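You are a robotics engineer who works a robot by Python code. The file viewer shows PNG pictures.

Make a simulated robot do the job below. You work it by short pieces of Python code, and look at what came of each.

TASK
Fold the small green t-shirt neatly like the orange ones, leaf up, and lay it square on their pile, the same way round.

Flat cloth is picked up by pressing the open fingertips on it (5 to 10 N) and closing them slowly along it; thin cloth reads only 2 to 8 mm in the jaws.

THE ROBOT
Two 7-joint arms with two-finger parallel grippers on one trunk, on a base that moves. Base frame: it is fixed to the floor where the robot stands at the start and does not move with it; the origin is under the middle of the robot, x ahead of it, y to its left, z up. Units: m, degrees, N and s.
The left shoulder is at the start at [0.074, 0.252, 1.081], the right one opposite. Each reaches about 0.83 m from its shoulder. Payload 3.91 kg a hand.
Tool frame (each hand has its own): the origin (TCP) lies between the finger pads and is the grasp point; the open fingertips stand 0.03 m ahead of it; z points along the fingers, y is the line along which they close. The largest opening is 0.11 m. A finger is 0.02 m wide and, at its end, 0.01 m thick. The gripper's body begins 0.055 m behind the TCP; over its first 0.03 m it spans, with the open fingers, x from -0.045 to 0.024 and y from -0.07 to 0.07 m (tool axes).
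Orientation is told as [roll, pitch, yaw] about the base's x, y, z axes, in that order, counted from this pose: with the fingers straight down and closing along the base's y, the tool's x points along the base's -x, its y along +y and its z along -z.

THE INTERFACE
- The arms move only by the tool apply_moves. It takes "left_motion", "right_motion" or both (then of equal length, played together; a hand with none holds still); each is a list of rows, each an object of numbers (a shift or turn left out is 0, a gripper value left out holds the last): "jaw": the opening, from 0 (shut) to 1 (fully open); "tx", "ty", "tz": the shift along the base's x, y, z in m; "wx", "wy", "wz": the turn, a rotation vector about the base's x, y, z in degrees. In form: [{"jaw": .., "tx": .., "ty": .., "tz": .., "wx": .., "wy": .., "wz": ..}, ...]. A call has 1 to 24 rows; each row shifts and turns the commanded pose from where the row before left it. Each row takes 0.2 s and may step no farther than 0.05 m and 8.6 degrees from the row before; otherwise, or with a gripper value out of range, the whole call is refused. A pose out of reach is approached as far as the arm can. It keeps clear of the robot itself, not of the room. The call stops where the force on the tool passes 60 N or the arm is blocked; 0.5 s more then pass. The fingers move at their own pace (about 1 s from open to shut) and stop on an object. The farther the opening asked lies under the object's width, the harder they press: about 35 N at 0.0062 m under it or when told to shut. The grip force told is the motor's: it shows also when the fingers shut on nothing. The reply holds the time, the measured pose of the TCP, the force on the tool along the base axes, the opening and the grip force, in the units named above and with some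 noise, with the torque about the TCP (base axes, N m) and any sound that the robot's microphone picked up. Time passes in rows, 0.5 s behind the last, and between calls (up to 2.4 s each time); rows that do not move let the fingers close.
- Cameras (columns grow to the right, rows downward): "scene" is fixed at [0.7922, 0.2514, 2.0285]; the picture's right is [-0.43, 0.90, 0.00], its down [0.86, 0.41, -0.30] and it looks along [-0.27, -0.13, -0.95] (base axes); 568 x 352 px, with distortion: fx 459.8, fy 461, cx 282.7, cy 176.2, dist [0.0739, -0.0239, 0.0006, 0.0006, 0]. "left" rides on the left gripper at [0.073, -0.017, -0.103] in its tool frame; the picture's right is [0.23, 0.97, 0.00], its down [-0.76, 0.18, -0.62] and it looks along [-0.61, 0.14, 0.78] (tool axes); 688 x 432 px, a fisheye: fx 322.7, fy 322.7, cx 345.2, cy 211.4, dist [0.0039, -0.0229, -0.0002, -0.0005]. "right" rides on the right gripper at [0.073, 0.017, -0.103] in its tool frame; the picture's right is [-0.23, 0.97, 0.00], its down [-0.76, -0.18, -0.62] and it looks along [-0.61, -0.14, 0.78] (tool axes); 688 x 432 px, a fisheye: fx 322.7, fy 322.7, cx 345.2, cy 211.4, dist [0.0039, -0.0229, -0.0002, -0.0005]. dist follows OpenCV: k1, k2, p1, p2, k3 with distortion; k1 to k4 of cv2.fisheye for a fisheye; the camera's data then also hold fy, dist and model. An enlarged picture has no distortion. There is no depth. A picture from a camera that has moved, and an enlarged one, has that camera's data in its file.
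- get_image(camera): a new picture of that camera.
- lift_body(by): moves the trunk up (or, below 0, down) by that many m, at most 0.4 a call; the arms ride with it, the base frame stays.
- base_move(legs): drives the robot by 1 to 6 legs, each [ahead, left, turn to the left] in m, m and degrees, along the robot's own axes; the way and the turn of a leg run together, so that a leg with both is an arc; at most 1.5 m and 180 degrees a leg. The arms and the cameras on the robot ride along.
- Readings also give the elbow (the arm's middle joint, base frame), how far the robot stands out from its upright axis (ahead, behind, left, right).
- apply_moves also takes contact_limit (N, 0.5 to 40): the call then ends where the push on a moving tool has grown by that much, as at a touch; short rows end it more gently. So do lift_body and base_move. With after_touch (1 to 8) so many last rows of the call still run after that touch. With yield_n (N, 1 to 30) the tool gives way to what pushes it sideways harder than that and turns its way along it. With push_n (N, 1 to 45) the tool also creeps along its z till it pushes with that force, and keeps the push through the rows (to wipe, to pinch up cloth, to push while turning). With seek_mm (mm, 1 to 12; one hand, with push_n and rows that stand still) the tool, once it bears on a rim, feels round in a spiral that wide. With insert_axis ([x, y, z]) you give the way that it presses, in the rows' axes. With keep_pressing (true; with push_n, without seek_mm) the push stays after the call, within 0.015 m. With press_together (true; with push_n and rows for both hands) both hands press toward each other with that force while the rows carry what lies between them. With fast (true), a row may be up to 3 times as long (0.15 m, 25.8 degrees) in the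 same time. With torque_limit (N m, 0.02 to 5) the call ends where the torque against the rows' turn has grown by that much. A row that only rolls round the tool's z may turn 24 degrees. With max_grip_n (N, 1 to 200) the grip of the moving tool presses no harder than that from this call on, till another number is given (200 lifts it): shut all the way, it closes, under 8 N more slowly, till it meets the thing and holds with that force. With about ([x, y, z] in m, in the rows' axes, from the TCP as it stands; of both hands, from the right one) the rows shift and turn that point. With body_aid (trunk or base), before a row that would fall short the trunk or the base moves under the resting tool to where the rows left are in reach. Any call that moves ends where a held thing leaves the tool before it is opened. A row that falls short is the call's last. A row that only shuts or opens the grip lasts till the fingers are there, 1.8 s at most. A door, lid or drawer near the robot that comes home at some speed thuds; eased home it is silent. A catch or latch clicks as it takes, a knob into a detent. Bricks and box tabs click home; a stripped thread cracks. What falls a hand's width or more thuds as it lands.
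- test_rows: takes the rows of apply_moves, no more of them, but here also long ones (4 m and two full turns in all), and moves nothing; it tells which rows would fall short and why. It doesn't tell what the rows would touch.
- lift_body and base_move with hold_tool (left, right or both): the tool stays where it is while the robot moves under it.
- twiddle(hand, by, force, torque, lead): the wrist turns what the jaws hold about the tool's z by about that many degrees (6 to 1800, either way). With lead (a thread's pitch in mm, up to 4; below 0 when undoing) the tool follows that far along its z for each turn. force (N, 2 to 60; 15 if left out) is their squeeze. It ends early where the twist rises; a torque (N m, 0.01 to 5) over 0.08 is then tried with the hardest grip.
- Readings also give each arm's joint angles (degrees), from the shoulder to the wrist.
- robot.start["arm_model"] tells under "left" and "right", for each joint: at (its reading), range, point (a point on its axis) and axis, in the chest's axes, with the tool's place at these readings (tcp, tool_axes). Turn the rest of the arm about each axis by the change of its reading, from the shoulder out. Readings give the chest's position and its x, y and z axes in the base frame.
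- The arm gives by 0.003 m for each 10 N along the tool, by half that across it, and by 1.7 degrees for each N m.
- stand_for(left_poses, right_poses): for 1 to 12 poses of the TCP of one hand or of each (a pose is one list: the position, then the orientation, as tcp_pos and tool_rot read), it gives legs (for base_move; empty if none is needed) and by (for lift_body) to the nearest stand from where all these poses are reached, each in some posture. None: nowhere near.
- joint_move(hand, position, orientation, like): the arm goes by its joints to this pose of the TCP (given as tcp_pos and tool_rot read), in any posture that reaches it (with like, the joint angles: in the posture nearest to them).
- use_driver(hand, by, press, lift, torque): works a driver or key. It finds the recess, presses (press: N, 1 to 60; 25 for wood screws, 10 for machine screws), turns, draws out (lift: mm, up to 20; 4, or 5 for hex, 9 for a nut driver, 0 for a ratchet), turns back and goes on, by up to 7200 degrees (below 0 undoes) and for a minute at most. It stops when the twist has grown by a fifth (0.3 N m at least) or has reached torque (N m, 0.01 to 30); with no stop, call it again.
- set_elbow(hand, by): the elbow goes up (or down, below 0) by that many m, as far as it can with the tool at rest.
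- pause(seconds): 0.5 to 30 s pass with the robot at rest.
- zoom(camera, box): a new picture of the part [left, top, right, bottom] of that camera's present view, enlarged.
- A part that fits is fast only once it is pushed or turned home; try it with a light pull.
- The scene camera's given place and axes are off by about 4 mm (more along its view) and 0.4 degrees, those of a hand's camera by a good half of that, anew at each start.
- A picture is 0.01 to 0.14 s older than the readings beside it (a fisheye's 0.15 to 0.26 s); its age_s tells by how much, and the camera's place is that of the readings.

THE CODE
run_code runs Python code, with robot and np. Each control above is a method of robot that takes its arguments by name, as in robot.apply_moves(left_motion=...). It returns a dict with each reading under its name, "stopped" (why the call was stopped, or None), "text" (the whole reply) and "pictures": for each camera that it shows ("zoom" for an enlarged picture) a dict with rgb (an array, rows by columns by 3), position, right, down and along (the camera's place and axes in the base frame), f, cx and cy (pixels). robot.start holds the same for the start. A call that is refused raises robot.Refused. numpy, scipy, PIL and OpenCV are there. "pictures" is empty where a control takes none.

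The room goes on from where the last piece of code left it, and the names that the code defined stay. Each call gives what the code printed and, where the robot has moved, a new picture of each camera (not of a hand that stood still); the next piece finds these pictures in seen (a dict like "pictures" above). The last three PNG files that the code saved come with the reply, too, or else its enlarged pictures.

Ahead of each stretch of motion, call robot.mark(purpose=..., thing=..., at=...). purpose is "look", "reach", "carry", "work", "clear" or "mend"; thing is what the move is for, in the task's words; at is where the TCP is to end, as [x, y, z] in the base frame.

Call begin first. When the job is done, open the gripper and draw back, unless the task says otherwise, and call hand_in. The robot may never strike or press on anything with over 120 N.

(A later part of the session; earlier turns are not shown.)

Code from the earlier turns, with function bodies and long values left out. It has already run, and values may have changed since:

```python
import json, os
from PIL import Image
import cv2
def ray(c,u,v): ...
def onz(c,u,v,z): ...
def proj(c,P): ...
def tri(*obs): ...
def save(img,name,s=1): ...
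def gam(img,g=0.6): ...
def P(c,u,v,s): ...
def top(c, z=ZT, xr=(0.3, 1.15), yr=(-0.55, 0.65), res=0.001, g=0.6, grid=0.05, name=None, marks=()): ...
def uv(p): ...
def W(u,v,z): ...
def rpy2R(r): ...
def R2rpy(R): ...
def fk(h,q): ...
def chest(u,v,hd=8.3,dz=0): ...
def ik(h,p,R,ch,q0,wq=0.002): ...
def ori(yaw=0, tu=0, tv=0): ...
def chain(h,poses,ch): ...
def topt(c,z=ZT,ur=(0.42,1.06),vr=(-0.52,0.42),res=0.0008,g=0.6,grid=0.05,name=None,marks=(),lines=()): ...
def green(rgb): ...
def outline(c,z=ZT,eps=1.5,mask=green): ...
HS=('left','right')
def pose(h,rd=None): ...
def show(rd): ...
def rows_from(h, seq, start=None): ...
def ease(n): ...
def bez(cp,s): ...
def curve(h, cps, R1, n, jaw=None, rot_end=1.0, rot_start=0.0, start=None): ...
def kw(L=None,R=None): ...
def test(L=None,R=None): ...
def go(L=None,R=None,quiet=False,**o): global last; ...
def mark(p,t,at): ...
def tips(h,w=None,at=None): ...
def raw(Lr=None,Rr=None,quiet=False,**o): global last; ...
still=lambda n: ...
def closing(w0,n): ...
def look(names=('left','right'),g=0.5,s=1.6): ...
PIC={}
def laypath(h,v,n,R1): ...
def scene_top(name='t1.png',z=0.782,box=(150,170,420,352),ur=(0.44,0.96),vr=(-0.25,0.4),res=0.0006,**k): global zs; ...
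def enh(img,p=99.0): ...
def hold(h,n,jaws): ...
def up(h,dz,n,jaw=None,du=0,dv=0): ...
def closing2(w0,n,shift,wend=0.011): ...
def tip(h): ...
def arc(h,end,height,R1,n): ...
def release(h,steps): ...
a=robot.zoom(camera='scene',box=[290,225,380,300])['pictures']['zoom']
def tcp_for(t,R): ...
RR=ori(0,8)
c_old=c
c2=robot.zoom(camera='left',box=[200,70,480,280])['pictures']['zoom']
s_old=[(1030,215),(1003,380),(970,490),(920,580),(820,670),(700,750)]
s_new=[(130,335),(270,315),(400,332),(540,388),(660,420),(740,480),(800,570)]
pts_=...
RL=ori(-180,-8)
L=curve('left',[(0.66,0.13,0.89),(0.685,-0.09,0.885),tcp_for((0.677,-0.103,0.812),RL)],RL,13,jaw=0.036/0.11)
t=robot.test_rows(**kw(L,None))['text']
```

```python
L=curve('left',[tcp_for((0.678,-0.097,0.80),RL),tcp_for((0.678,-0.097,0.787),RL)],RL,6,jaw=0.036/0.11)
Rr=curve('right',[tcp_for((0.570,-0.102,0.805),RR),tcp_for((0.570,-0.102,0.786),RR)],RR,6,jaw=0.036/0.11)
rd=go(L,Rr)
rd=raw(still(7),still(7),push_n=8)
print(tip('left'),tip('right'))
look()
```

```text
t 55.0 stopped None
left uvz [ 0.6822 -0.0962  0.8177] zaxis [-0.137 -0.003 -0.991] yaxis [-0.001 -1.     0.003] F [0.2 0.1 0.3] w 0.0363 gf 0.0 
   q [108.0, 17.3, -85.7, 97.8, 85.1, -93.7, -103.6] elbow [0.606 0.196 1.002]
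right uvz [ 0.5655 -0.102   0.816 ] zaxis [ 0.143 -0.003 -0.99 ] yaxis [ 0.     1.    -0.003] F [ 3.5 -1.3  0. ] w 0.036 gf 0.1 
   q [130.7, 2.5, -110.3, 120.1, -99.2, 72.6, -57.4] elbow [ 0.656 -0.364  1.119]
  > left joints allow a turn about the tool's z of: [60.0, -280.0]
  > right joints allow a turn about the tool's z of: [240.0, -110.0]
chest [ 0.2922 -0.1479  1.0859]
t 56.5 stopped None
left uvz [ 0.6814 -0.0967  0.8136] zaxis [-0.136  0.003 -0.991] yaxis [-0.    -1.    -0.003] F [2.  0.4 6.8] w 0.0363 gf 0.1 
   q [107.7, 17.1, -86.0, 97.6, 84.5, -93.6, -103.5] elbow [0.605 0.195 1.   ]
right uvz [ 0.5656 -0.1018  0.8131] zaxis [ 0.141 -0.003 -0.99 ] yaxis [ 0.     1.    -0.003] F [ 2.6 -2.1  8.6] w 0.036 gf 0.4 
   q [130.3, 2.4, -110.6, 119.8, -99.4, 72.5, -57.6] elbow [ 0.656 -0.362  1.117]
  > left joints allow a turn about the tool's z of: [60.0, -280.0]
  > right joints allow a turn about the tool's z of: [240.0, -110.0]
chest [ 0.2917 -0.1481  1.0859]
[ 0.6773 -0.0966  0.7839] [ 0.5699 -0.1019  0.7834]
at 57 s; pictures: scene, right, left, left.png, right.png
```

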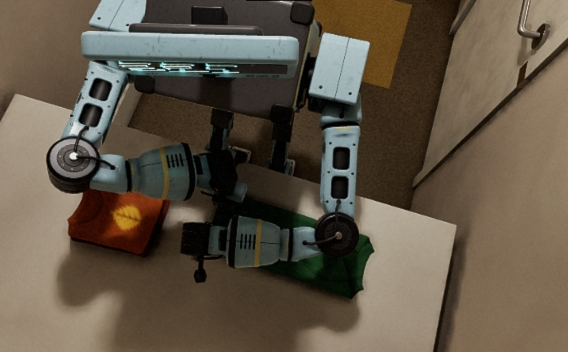

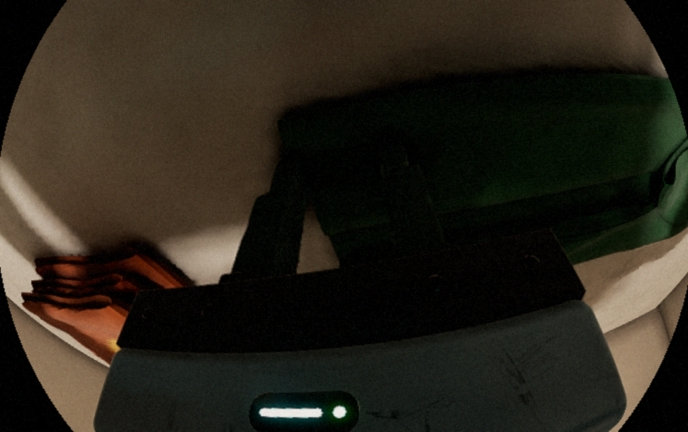

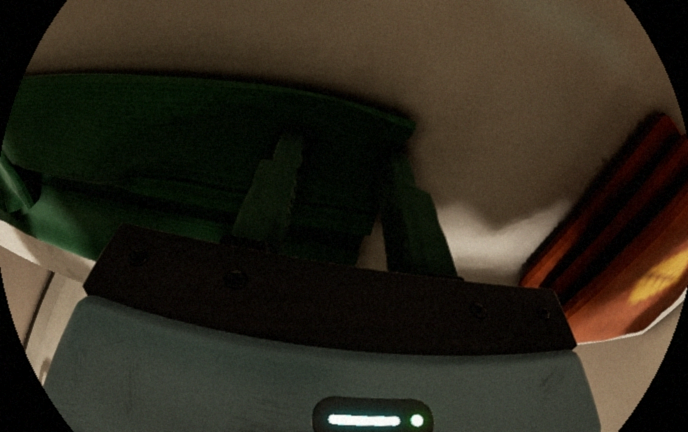

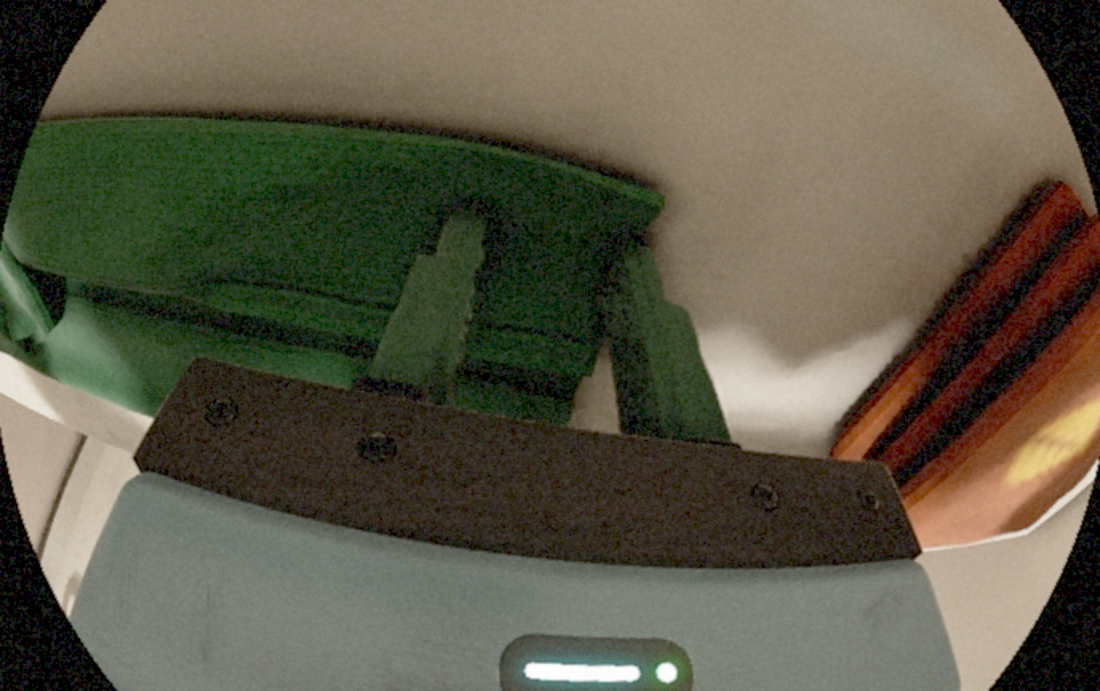

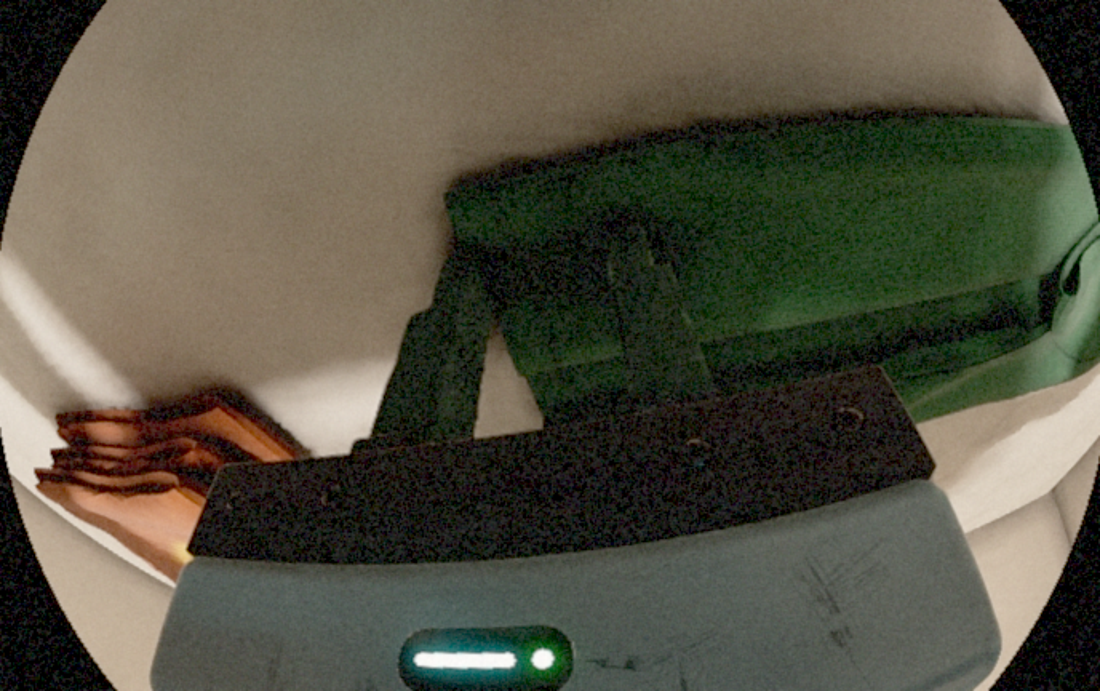

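```python
rd=raw(closing2(0.036,6,(0,0.004,0),wend=0.014),closing2(0.036,6,(0,0.004,0),wend=0.014),push_n=8)
look()
```

```text
t 64.5 stopped None
left uvz [ 0.6812 -0.0931  0.8135] zaxis [-0.137 -0.002 -0.991] yaxis [-0.002 -1.     0.002] F [ 0.8 -1.1  7.6] w 0.0053 gf 8.8 
   q [107.4, 17.8, -85.7, 98.0, 84.6, -93.6, -103.9] elbow [0.604 0.198 0.999]
right uvz [ 0.566  -0.0981  0.813 ] zaxis [ 0.143 -0.003 -0.99 ] yaxis [-0.001  1.    -0.003] F [ 3.8 -2.6 10.1] w 0.0069 gf 17.1 
   q [130.1, 1.9, -110.3, 119.2, -99.4, 72.7, -57.8] elbow [ 0.655 -0.359  1.115]
  > left joints allow a turn about the tool's z of: [60.0, -280.0]
  > right joints allow a turn about the tool's z of: [240.0, -110.0]
chest [ 0.2914 -0.1483  1.0861]
at 65 s; pictures: scene, right, left, left.png, right.png
```

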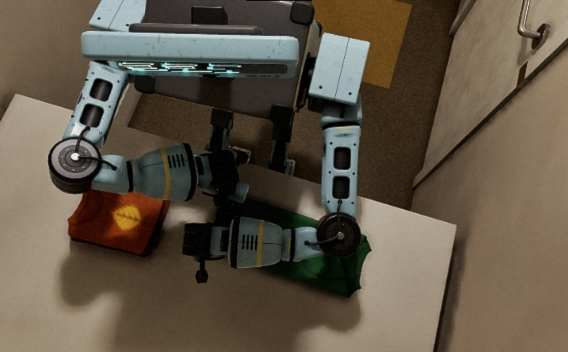

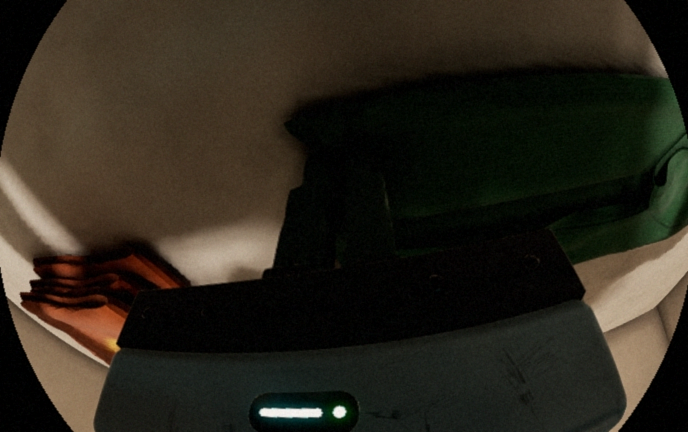

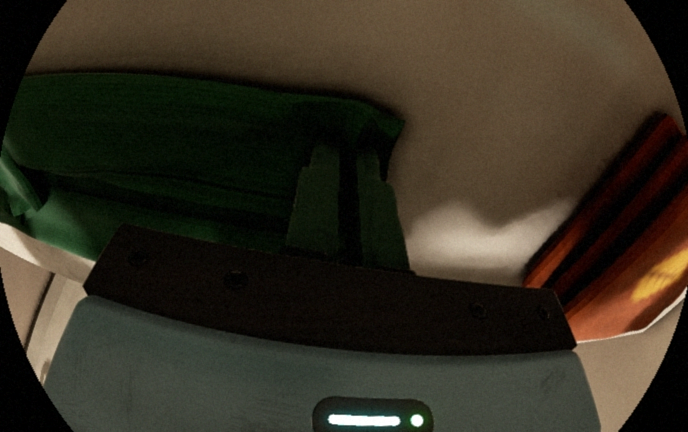

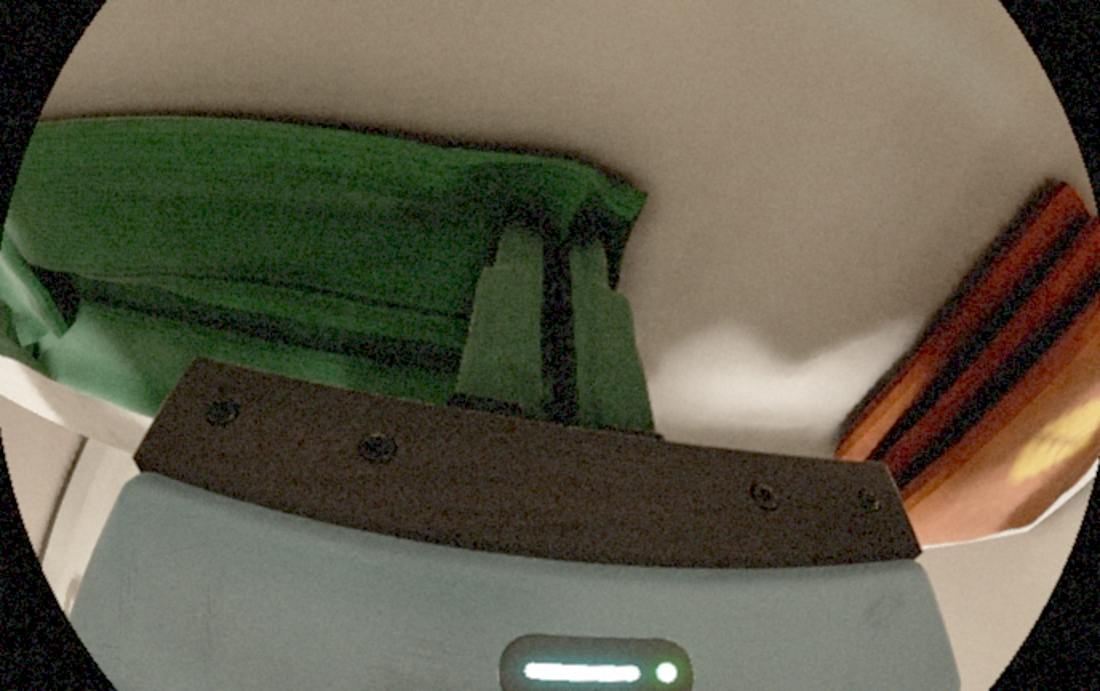

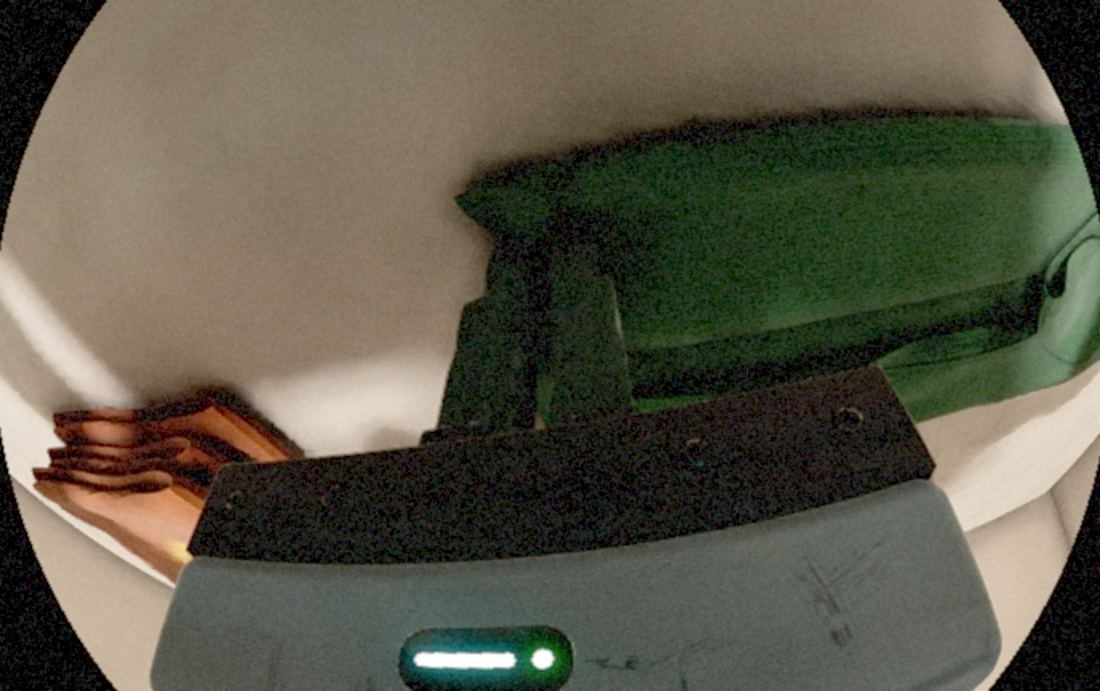

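```python
mark('work','green t-shirt: fold in half, hem onto the shoulders',(0.68,-0.02,0.84))
pl=uv(pose('left')[0]); pr=uv(pose('right')[0])
def both(rel,n,tv=0,jaw=None,**k):
    global pl,pr
    pl=uv(pose('left')[0]); pr=uv(pose('right')[0])
    return (curve('left',[pl+np.array(d) for d in rel],ori(-180,-8,tv),n,jaw=jaw,**k),curve('right',[pr+np.array(d) for d in rel],ori(0,8,tv),n,jaw=jaw,**k))
L,Rr=both([(0,-0.02,0.06),(0,-0.11,0.12),(0,-0.135,0.195)],16,jaw=0.0)
t=robot.test_rows(**kw(L,Rr))['text']; print(t)
if 'every row is in reach' in t:
    rd=go(L,Rr)
    look(); scene_top('t3.png',z=0.785,box=(110,150,400,340),vr=(-0.35,0.3))
```

```text
every row is in reach
t 68.2 stopped None
left uvz [ 0.6805 -0.2275  1.0045] zaxis [-0.141  0.003 -0.99 ] yaxis [-0.    -1.    -0.003] F [ 0.2 -0.  -0.4] w 0.0046 gf 6.3 
   q [129.0, -6.1, -79.7, 75.2, 103.4, -102.7, -99.6] elbow [0.619 0.061 1.131]
right uvz [ 0.5663 -0.2338  1.0044] zaxis [ 0.132 -0.003 -0.991] yaxis [-0.003  1.    -0.003] F [ 3.5 -0.8 -0.7] w 0.0046 gf 35.0 
   q [149.2, 32.8, -91.6, 136.5, -71.1, 84.8, -74.0] elbow [ 0.596 -0.536  1.219]
  > left joints allow a turn about the tool's z of: [70.0, -290.0]
  > right joints allow a turn about the tool's z of: [250.0, -100.0]
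chest [ 0.2915 -0.1477  1.0908]
at 69 s; pictures: scene, right, left, left.png, right.png, t3.png
```

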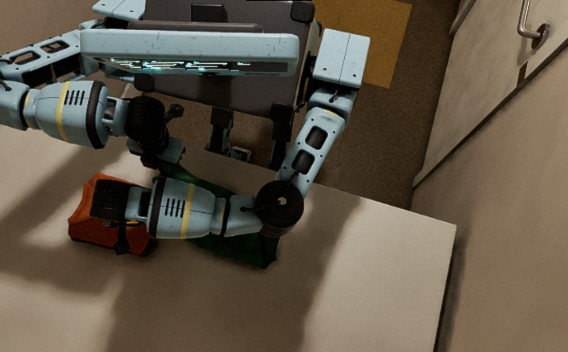

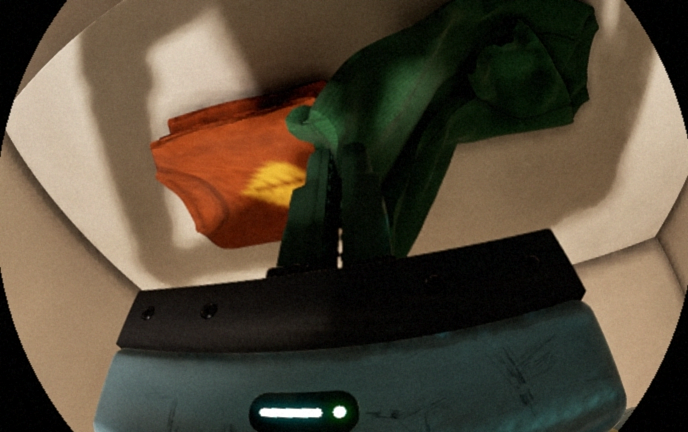

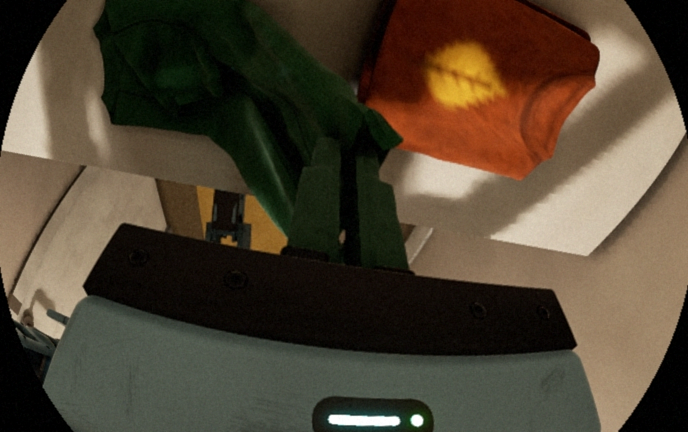

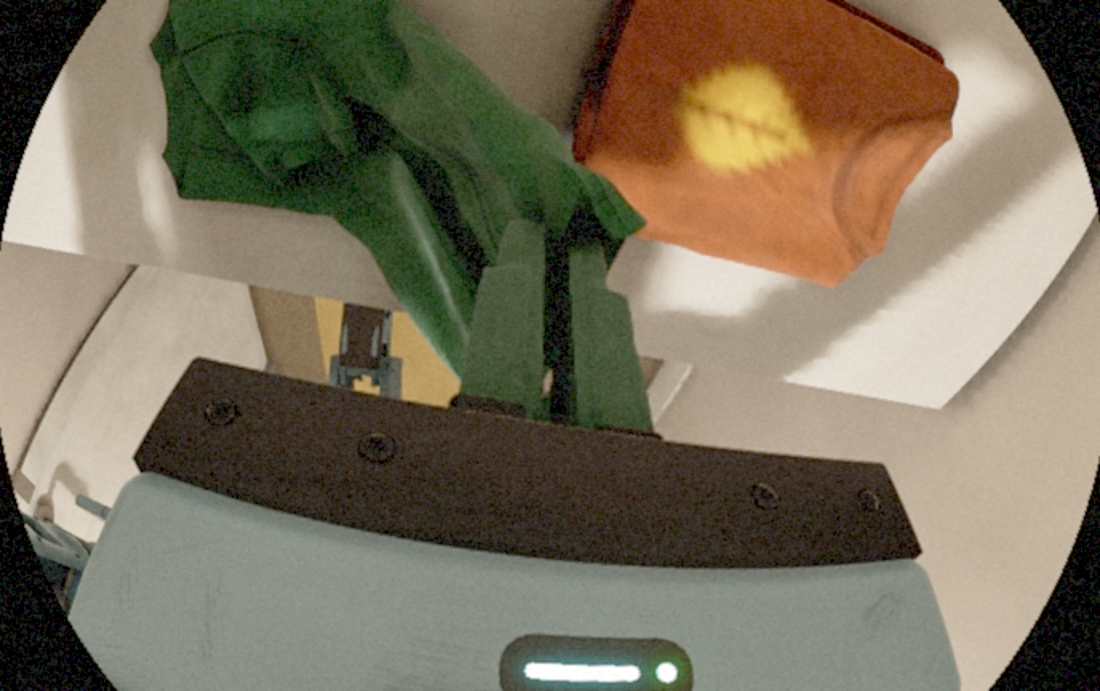

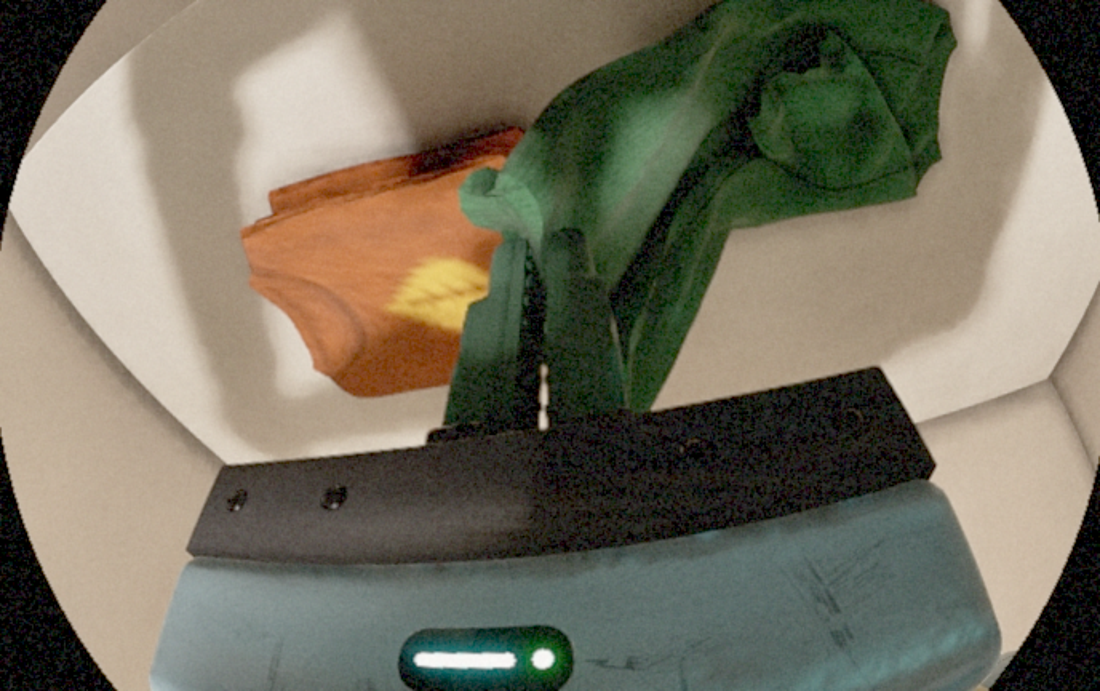

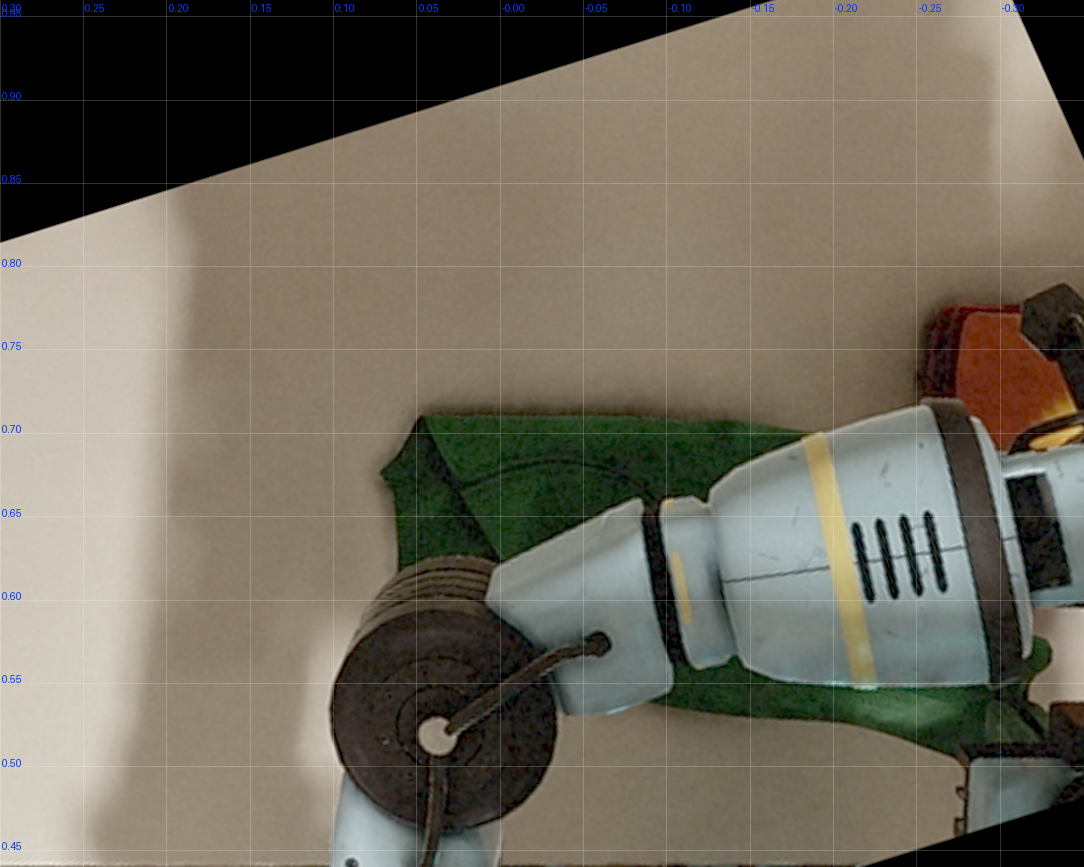

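```python
def enh2(img,p=99.0,g=0.7):
    x=cv2.GaussianBlur(img,(3,3),0).astype(float); m=green(img); top_=np.percentile(x[...,1][m],p)*1.2
    return (255*np.clip(x/top_,0,1)**g).astype(np.uint8)
a=robot.zoom(camera='left',box=[150,10,420,250])['pictures']['zoom']
b=robot.zoom(camera='right',box=[270,0,540,260])['pictures']['zoom']
save(enh2(a['rgb']),'a.png',1.5);save(enh2(b['rgb']),'b.png',1.5)
for h in HS: PIC[h]=robot.get_image(camera=h)['pictures'][h]
t1=topt(PIC['left'],0.788,ur=(0.48,0.78),vr=(-0.2,0.12),res=0.0005,grid=0.02,name='t1.png',g=0.4)
t2=topt(PIC['right'],0.788,ur=(0.48,0.78),vr=(-0.2,0.12),res=0.0005,grid=0.02,name='t2.png',g=0.4)
save(np.hstack([np.array(Image.open('t1.png')),np.array(Image.open('t2.png'))]),'t3.png')
os.remove('t1.png');os.remove('t2.png')
```

```text
at 70 s; pictures: a.png, b.png, t3.png
```

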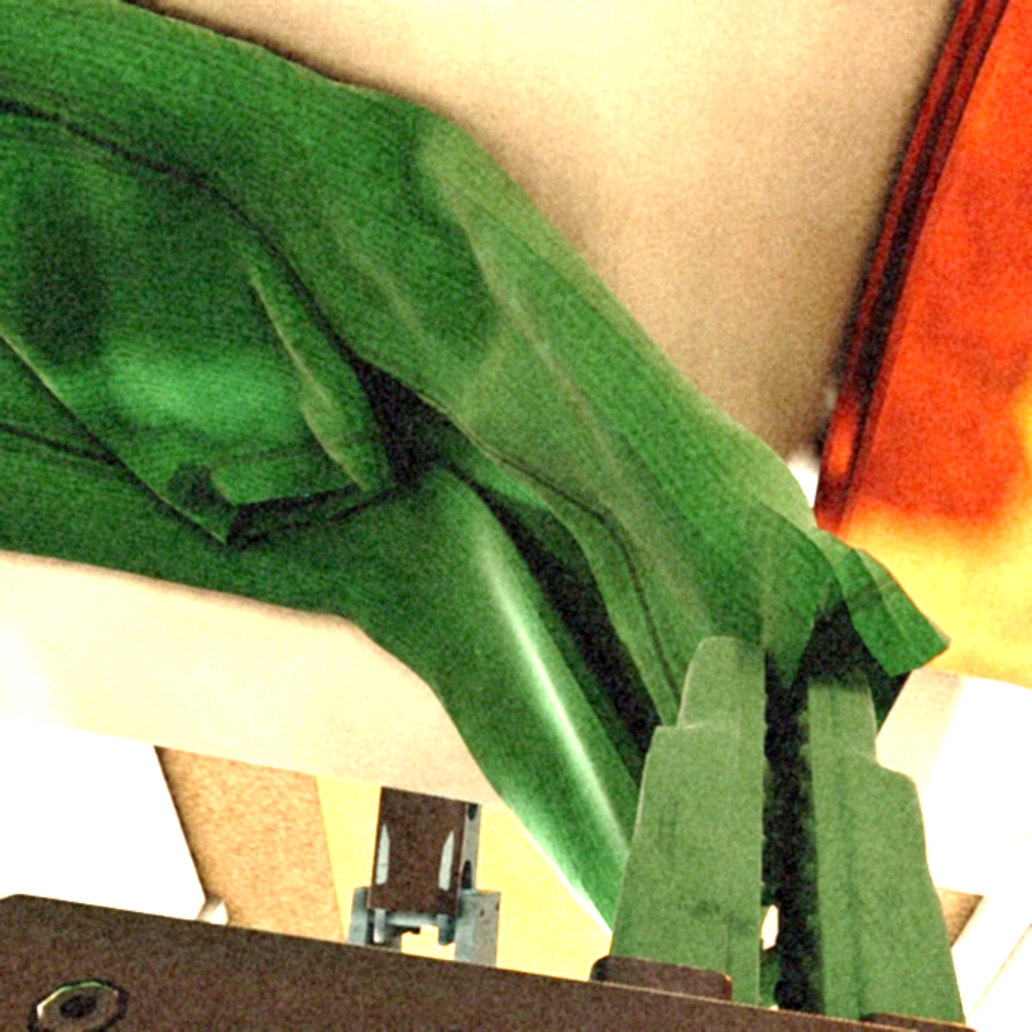

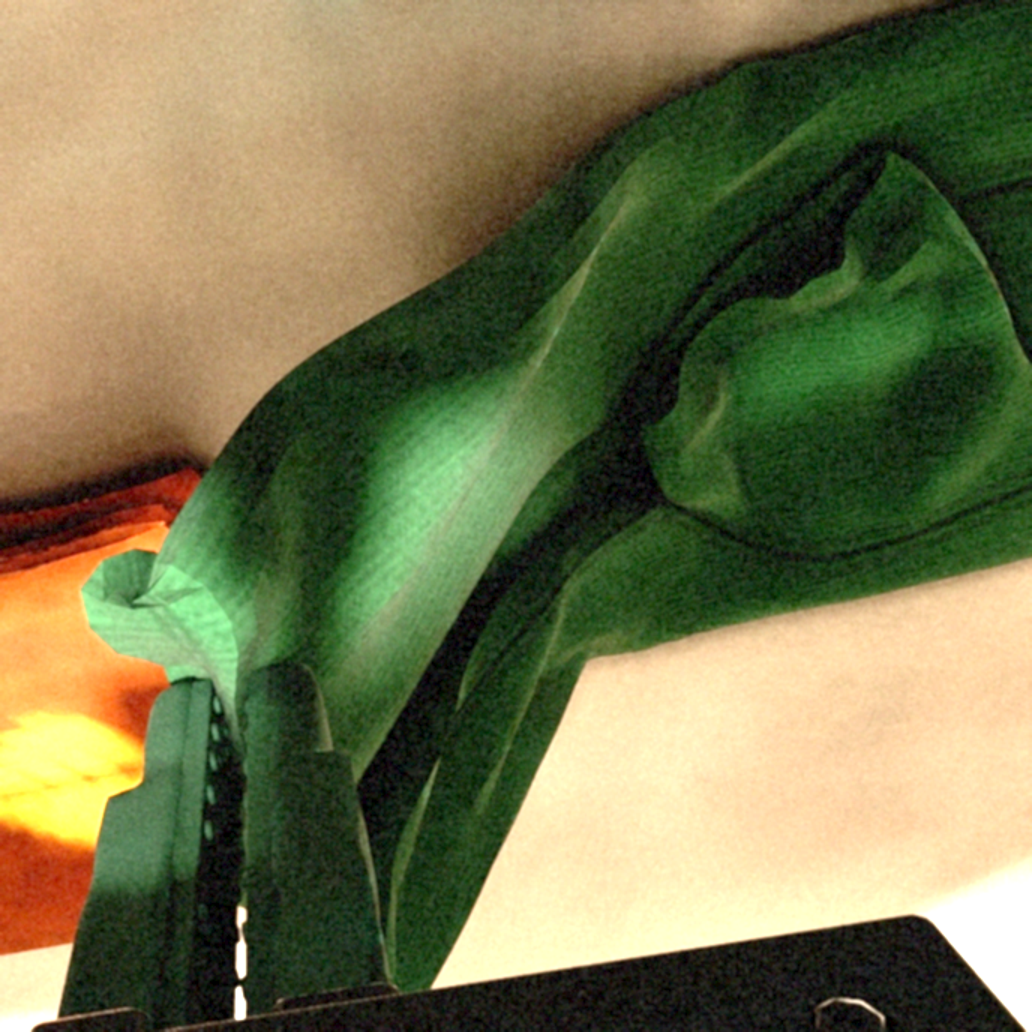

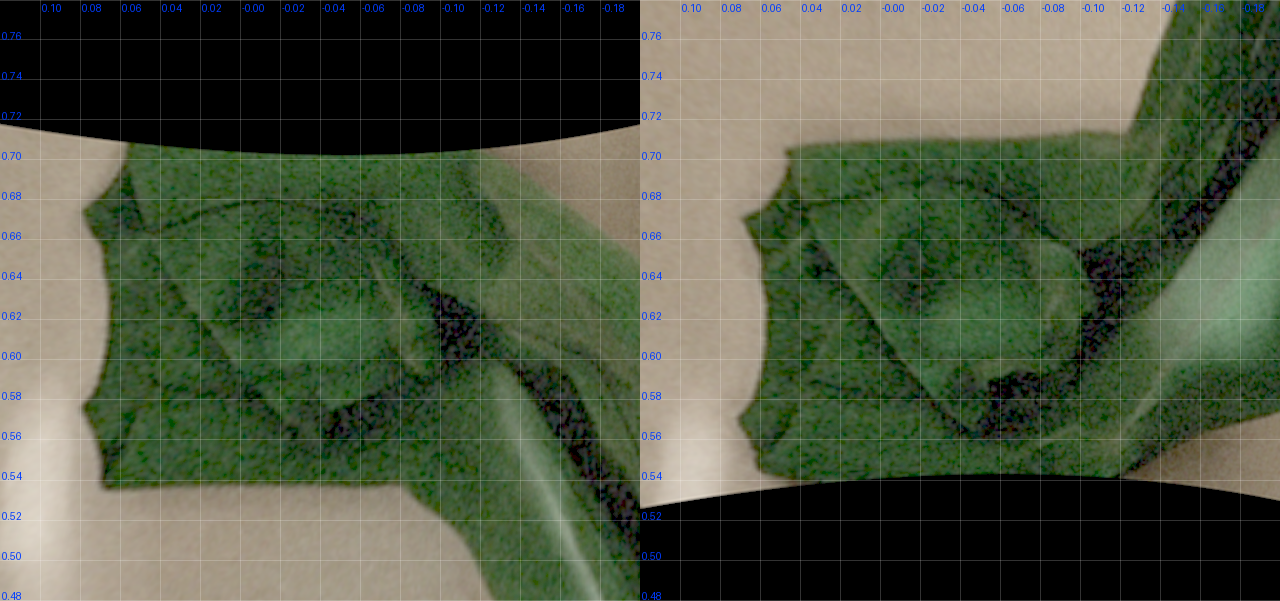

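```python
def spline(h,way,n,Rf):
    from scipy.interpolate import PchipInterpolator, CubicSpline
    p=uv(pose(h)[0]); Pn=np.array([p]+[p+np.array(w_) for w_ in way]); s=np.r_[0,np.cumsum(np.linalg.norm(np.diff(Pn,axis=0),axis=1))]; s/=s[-1]
    f=PchipInterpolator(s,Pn); return [(W(*f(e)),Rf(e),None) for e in ease(n)]
way=[(0,-0.035,-0.035),(0,-0.04,-0.058),(0,0.0,-0.062),(0,0.07,-0.055),(0,0.15,-0.08),(0,0.195,-0.125)]
tv=lambda e:-15*np.clip((e-0.35)/0.65,0,1)
L=spline('left',way,22,lambda e:ori(-180,-8,tv(e))); Rr=spline('right',way,22,lambda e:ori(0,8,tv(e)))
t=robot.test_rows(**kw(L,Rr))['text']; print(t)
def views(z=0.79,vr=(-0.28,0.14),ur=(0.48,0.78)):
    ims=[]
    for h in HS:
        PIC[h]=robot.get_image(camera=h)['pictures'][h]
        topt(PIC[h],z,ur=ur,vr=vr,res=0.0006,grid=0.02,name='tmp.png',g=0.4,lines=tips(h)); ims.append(np.array(Image.open('tmp.png')))
    os.remove('tmp.png')
    save(np.hstack([gam(PIC[h]['rgb'],0.42) for h in HS]),'hands.png',1.1)
    save(np.hstack(ims),'tops.png')
if 'every row is in reach' in t:
    rd=go(L,Rr); views(); scene_top('t3.png',z=0.79,box=(110,150,330,310),vr=(-0.35,0.15),ur=(0.46,0.82),res=0.0005,grid=0.02)
    print(tip('left'),tip('right'))
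```

```text
every row is in reach
t 75.5 stopped None
left uvz [ 0.6805 -0.0322  0.8793] zaxis [-0.134 -0.257 -0.957] yaxis [ 0.018 -0.966  0.256] F [ 0.1 -0.3 -0.2] w 0.0046 gf 6.3 
   q [109.6, 35.0, -79.3, 108.4, 95.0, -85.7, -111.4] elbow [0.566 0.29  1.029]
right uvz [ 0.5664 -0.0385  0.8792] zaxis [ 0.141 -0.253 -0.957] yaxis [ 0.017  0.967 -0.253] F [ 3.9 -1.5 -0.5] w 0.0043 gf 34.8 
   q [126.4, -12.0, -97.2, 99.0, -87.5, 97.8, -66.0] elbow [ 0.636 -0.28   1.107]
  > left joints allow a turn about the tool's z of: [60.0, -280.0]
  > right joints allow a turn about the tool's z of: [120.0, -100.0]
chest [ 0.2915 -0.1482  1.0915]
[ 0.6765 -0.0399  0.8506] [ 0.5706 -0.046   0.8505]
at 76 s; pictures: scene, right, left, hands.png, tops.png, t3.png
```

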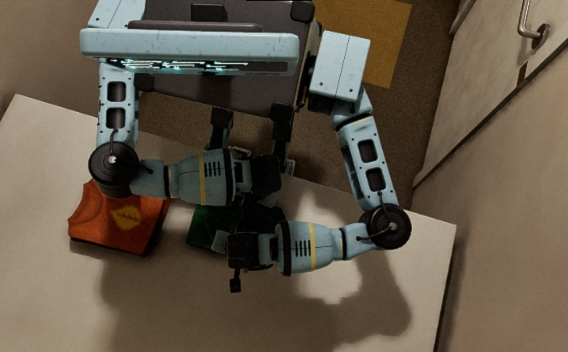

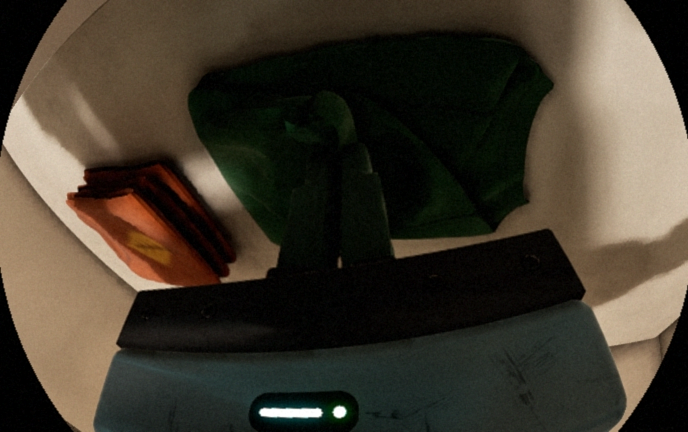

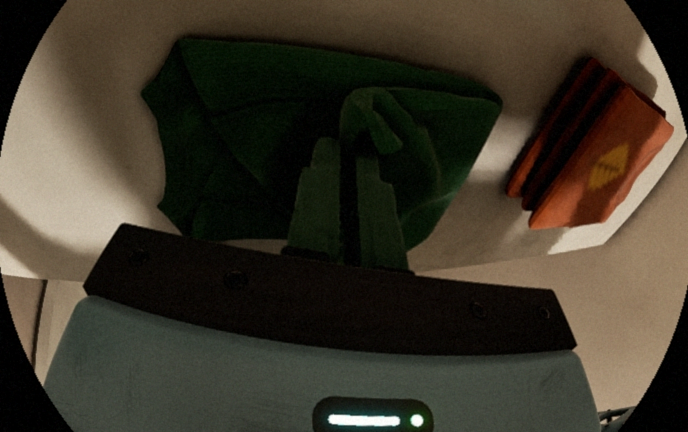

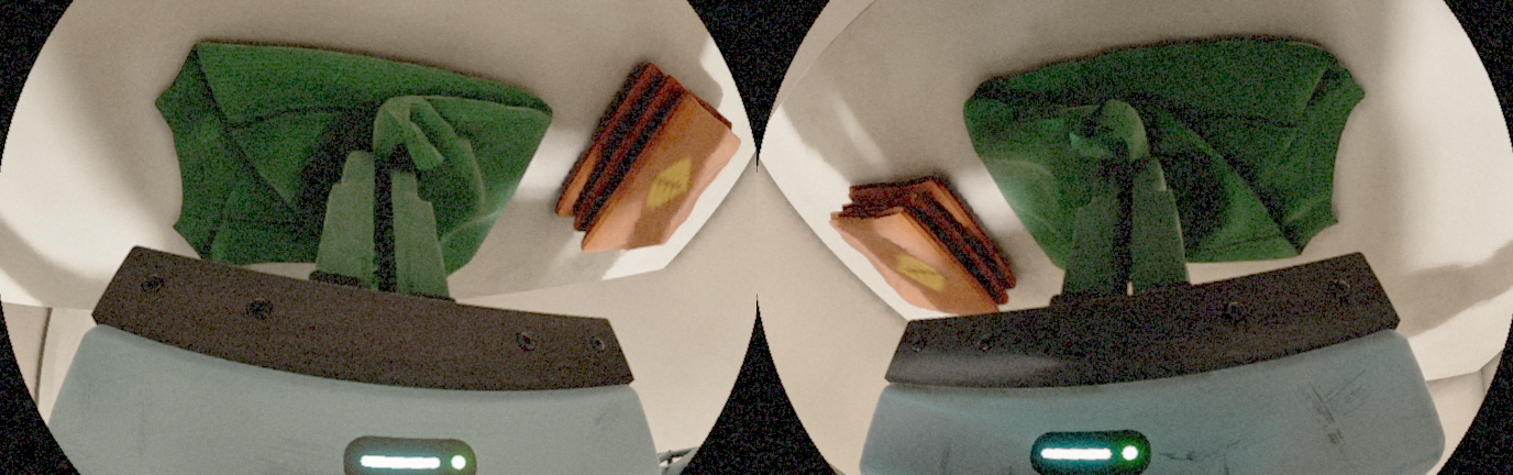

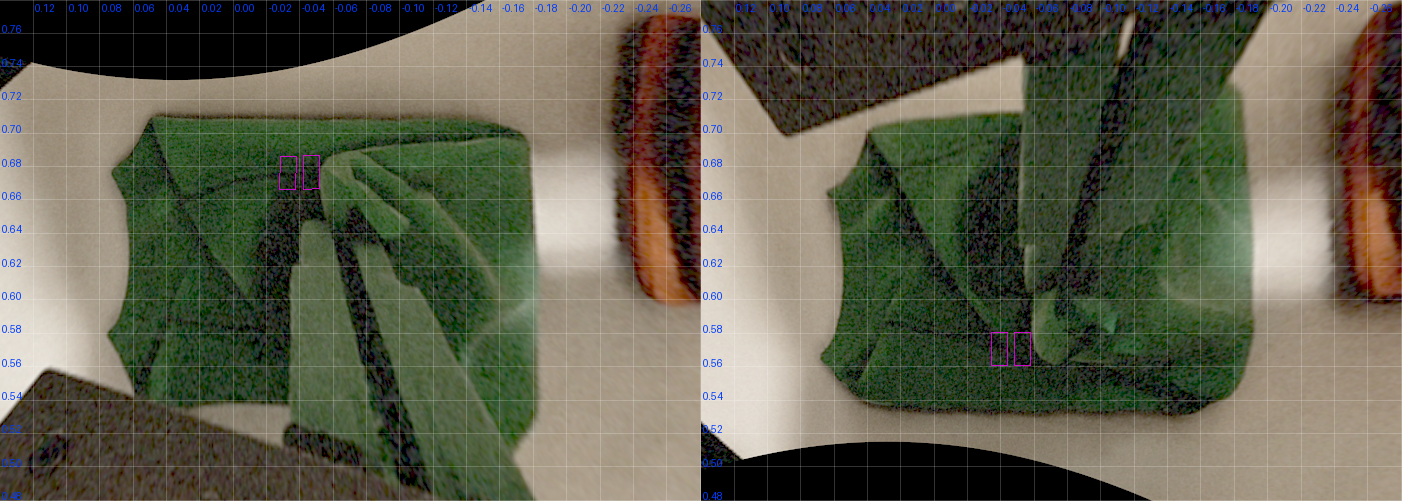

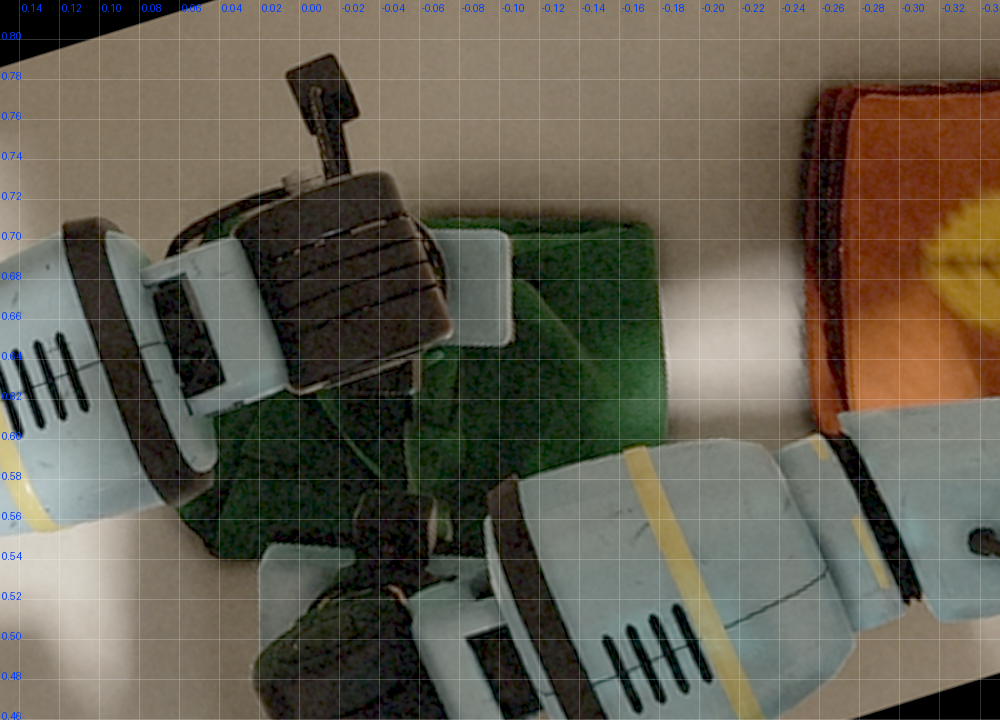

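```python
def tipcurve(h,cps,R1,n,jaw=None):
    return curve(h,[tcp_for(c_,R1) for c_ in cps],R1,n,jaw=jaw)
L=tipcurve('left',[(0.678,-0.002,0.83),(0.678,0.010,0.803)],ori(-180,-8,-12),7)
Rr=tipcurve('right',[(0.570,-0.006,0.83),(0.570,0.006,0.802)],ori(0,8,-12),7)
t=robot.test_rows(**kw(L,Rr))['text']; print(t)
if 'every row is in reach' in t:
    rd=go(L,Rr); views(); scene_top('t3.png',z=0.79,box=(110,150,330,310),vr=(-0.35,0.15),ur=(0.46,0.82),res=0.0005,grid=0.02)
    print(tip('left'),tip('right'))
```

```text
right hand would fall short: row 5 (row 5: the arm would meet the robot's body; short by 0.012 m and 0.0 degrees; the last pose is in reach with the trunk moved by 0.05 m; with body_aid the robot looks for a place from which the rows are in reach)
at 76 s; pictures: scene
```

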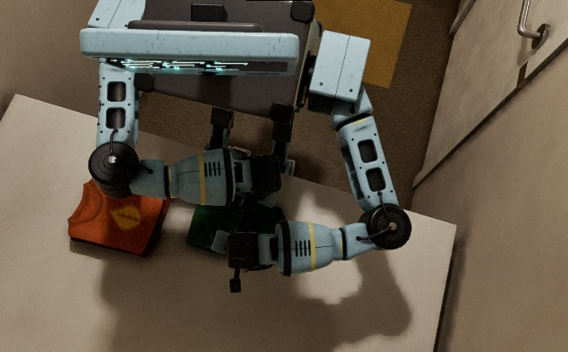

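```python
for v_,tv_,z_ in [(0.006,-5,0.802),(0.006,0,0.802),(0.022,0,0.787),(0.022,-5,0.787),(0.05,10,0.80),(0.06,15,0.80),(0.035,0,0.787)]:
    Rr=tipcurve('right',[(0.570,v_,z_)],ori(0,8,tv_),8)
    print(v_,tv_,robot.test_rows(**kw(None,Rr))['text'][:170])
```

```text
0.006 -5 every row is in reach
0.006 0 every row is in reach
0.022 0 every row is in reach
0.022 -5 every row is in reach
0.05 10 every row is in reach
0.06 15 every row is in reach
0.035 0 every row is in reach
at 76 s; pictures: scene
```

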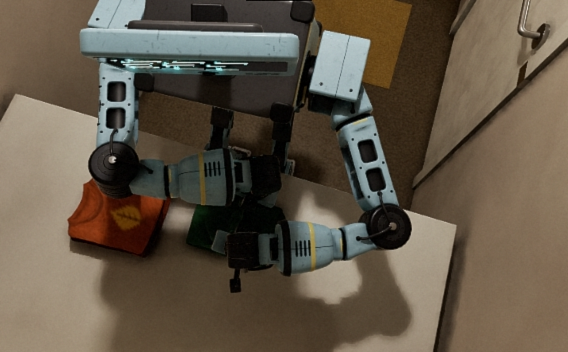

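```python
L=tipcurve('left',[(0.678,-0.002,0.83),(0.678,0.010,0.803)],ori(-180,-8,-5),7)
Rr=tipcurve('right',[(0.570,-0.006,0.83),(0.570,0.006,0.802)],ori(0,8,-5),7)
t=robot.test_rows(**kw(L,Rr))['text']; print(t)
if 'every row is in reach' in t:
    rd=go(L,Rr); views(); scene_top('t3.png',z=0.79,box=(110,150,330,310),vr=(-0.35,0.15),ur=(0.46,0.82),res=0.0005,grid=0.02)
    print(tip('left'),tip('right'))
```

```text
every row is in reach
t 77.4 stopped None
left uvz [0.682  0.0129 0.8324] zaxis [-0.144 -0.092 -0.985] yaxis [ 0.01  -0.996  0.091] F [ 0.4 -0.2  0.4] w 0.005 gf 6.2 
   q [109.3, 37.1, -85.8, 107.3, 89.9, -88.5, -113.8] elbow [0.558 0.3   1.025]
right uvz [0.5658 0.0093 0.8317] zaxis [ 0.142 -0.091 -0.986] yaxis [ 0.013  0.996 -0.09 ] F [ 3.8 -2.1  0.7] w 0.0043 gf 35.1 
   q [118.8, -14.7, -98.7, 94.3, -98.4, 90.1, -66.1] elbow [ 0.631 -0.265  1.063]
  > left joints allow a turn about the tool's z of: [50.0, -280.0]
  > right joints allow a turn about the tool's z of: [240.0, -40.0]
chest [ 0.2914 -0.148   1.0907]
[0.6777 0.0101 0.8028] [0.57   0.0066 0.8021]
at 78 s; pictures: scene, right, left, hands.png, tops.png, t3.png
```

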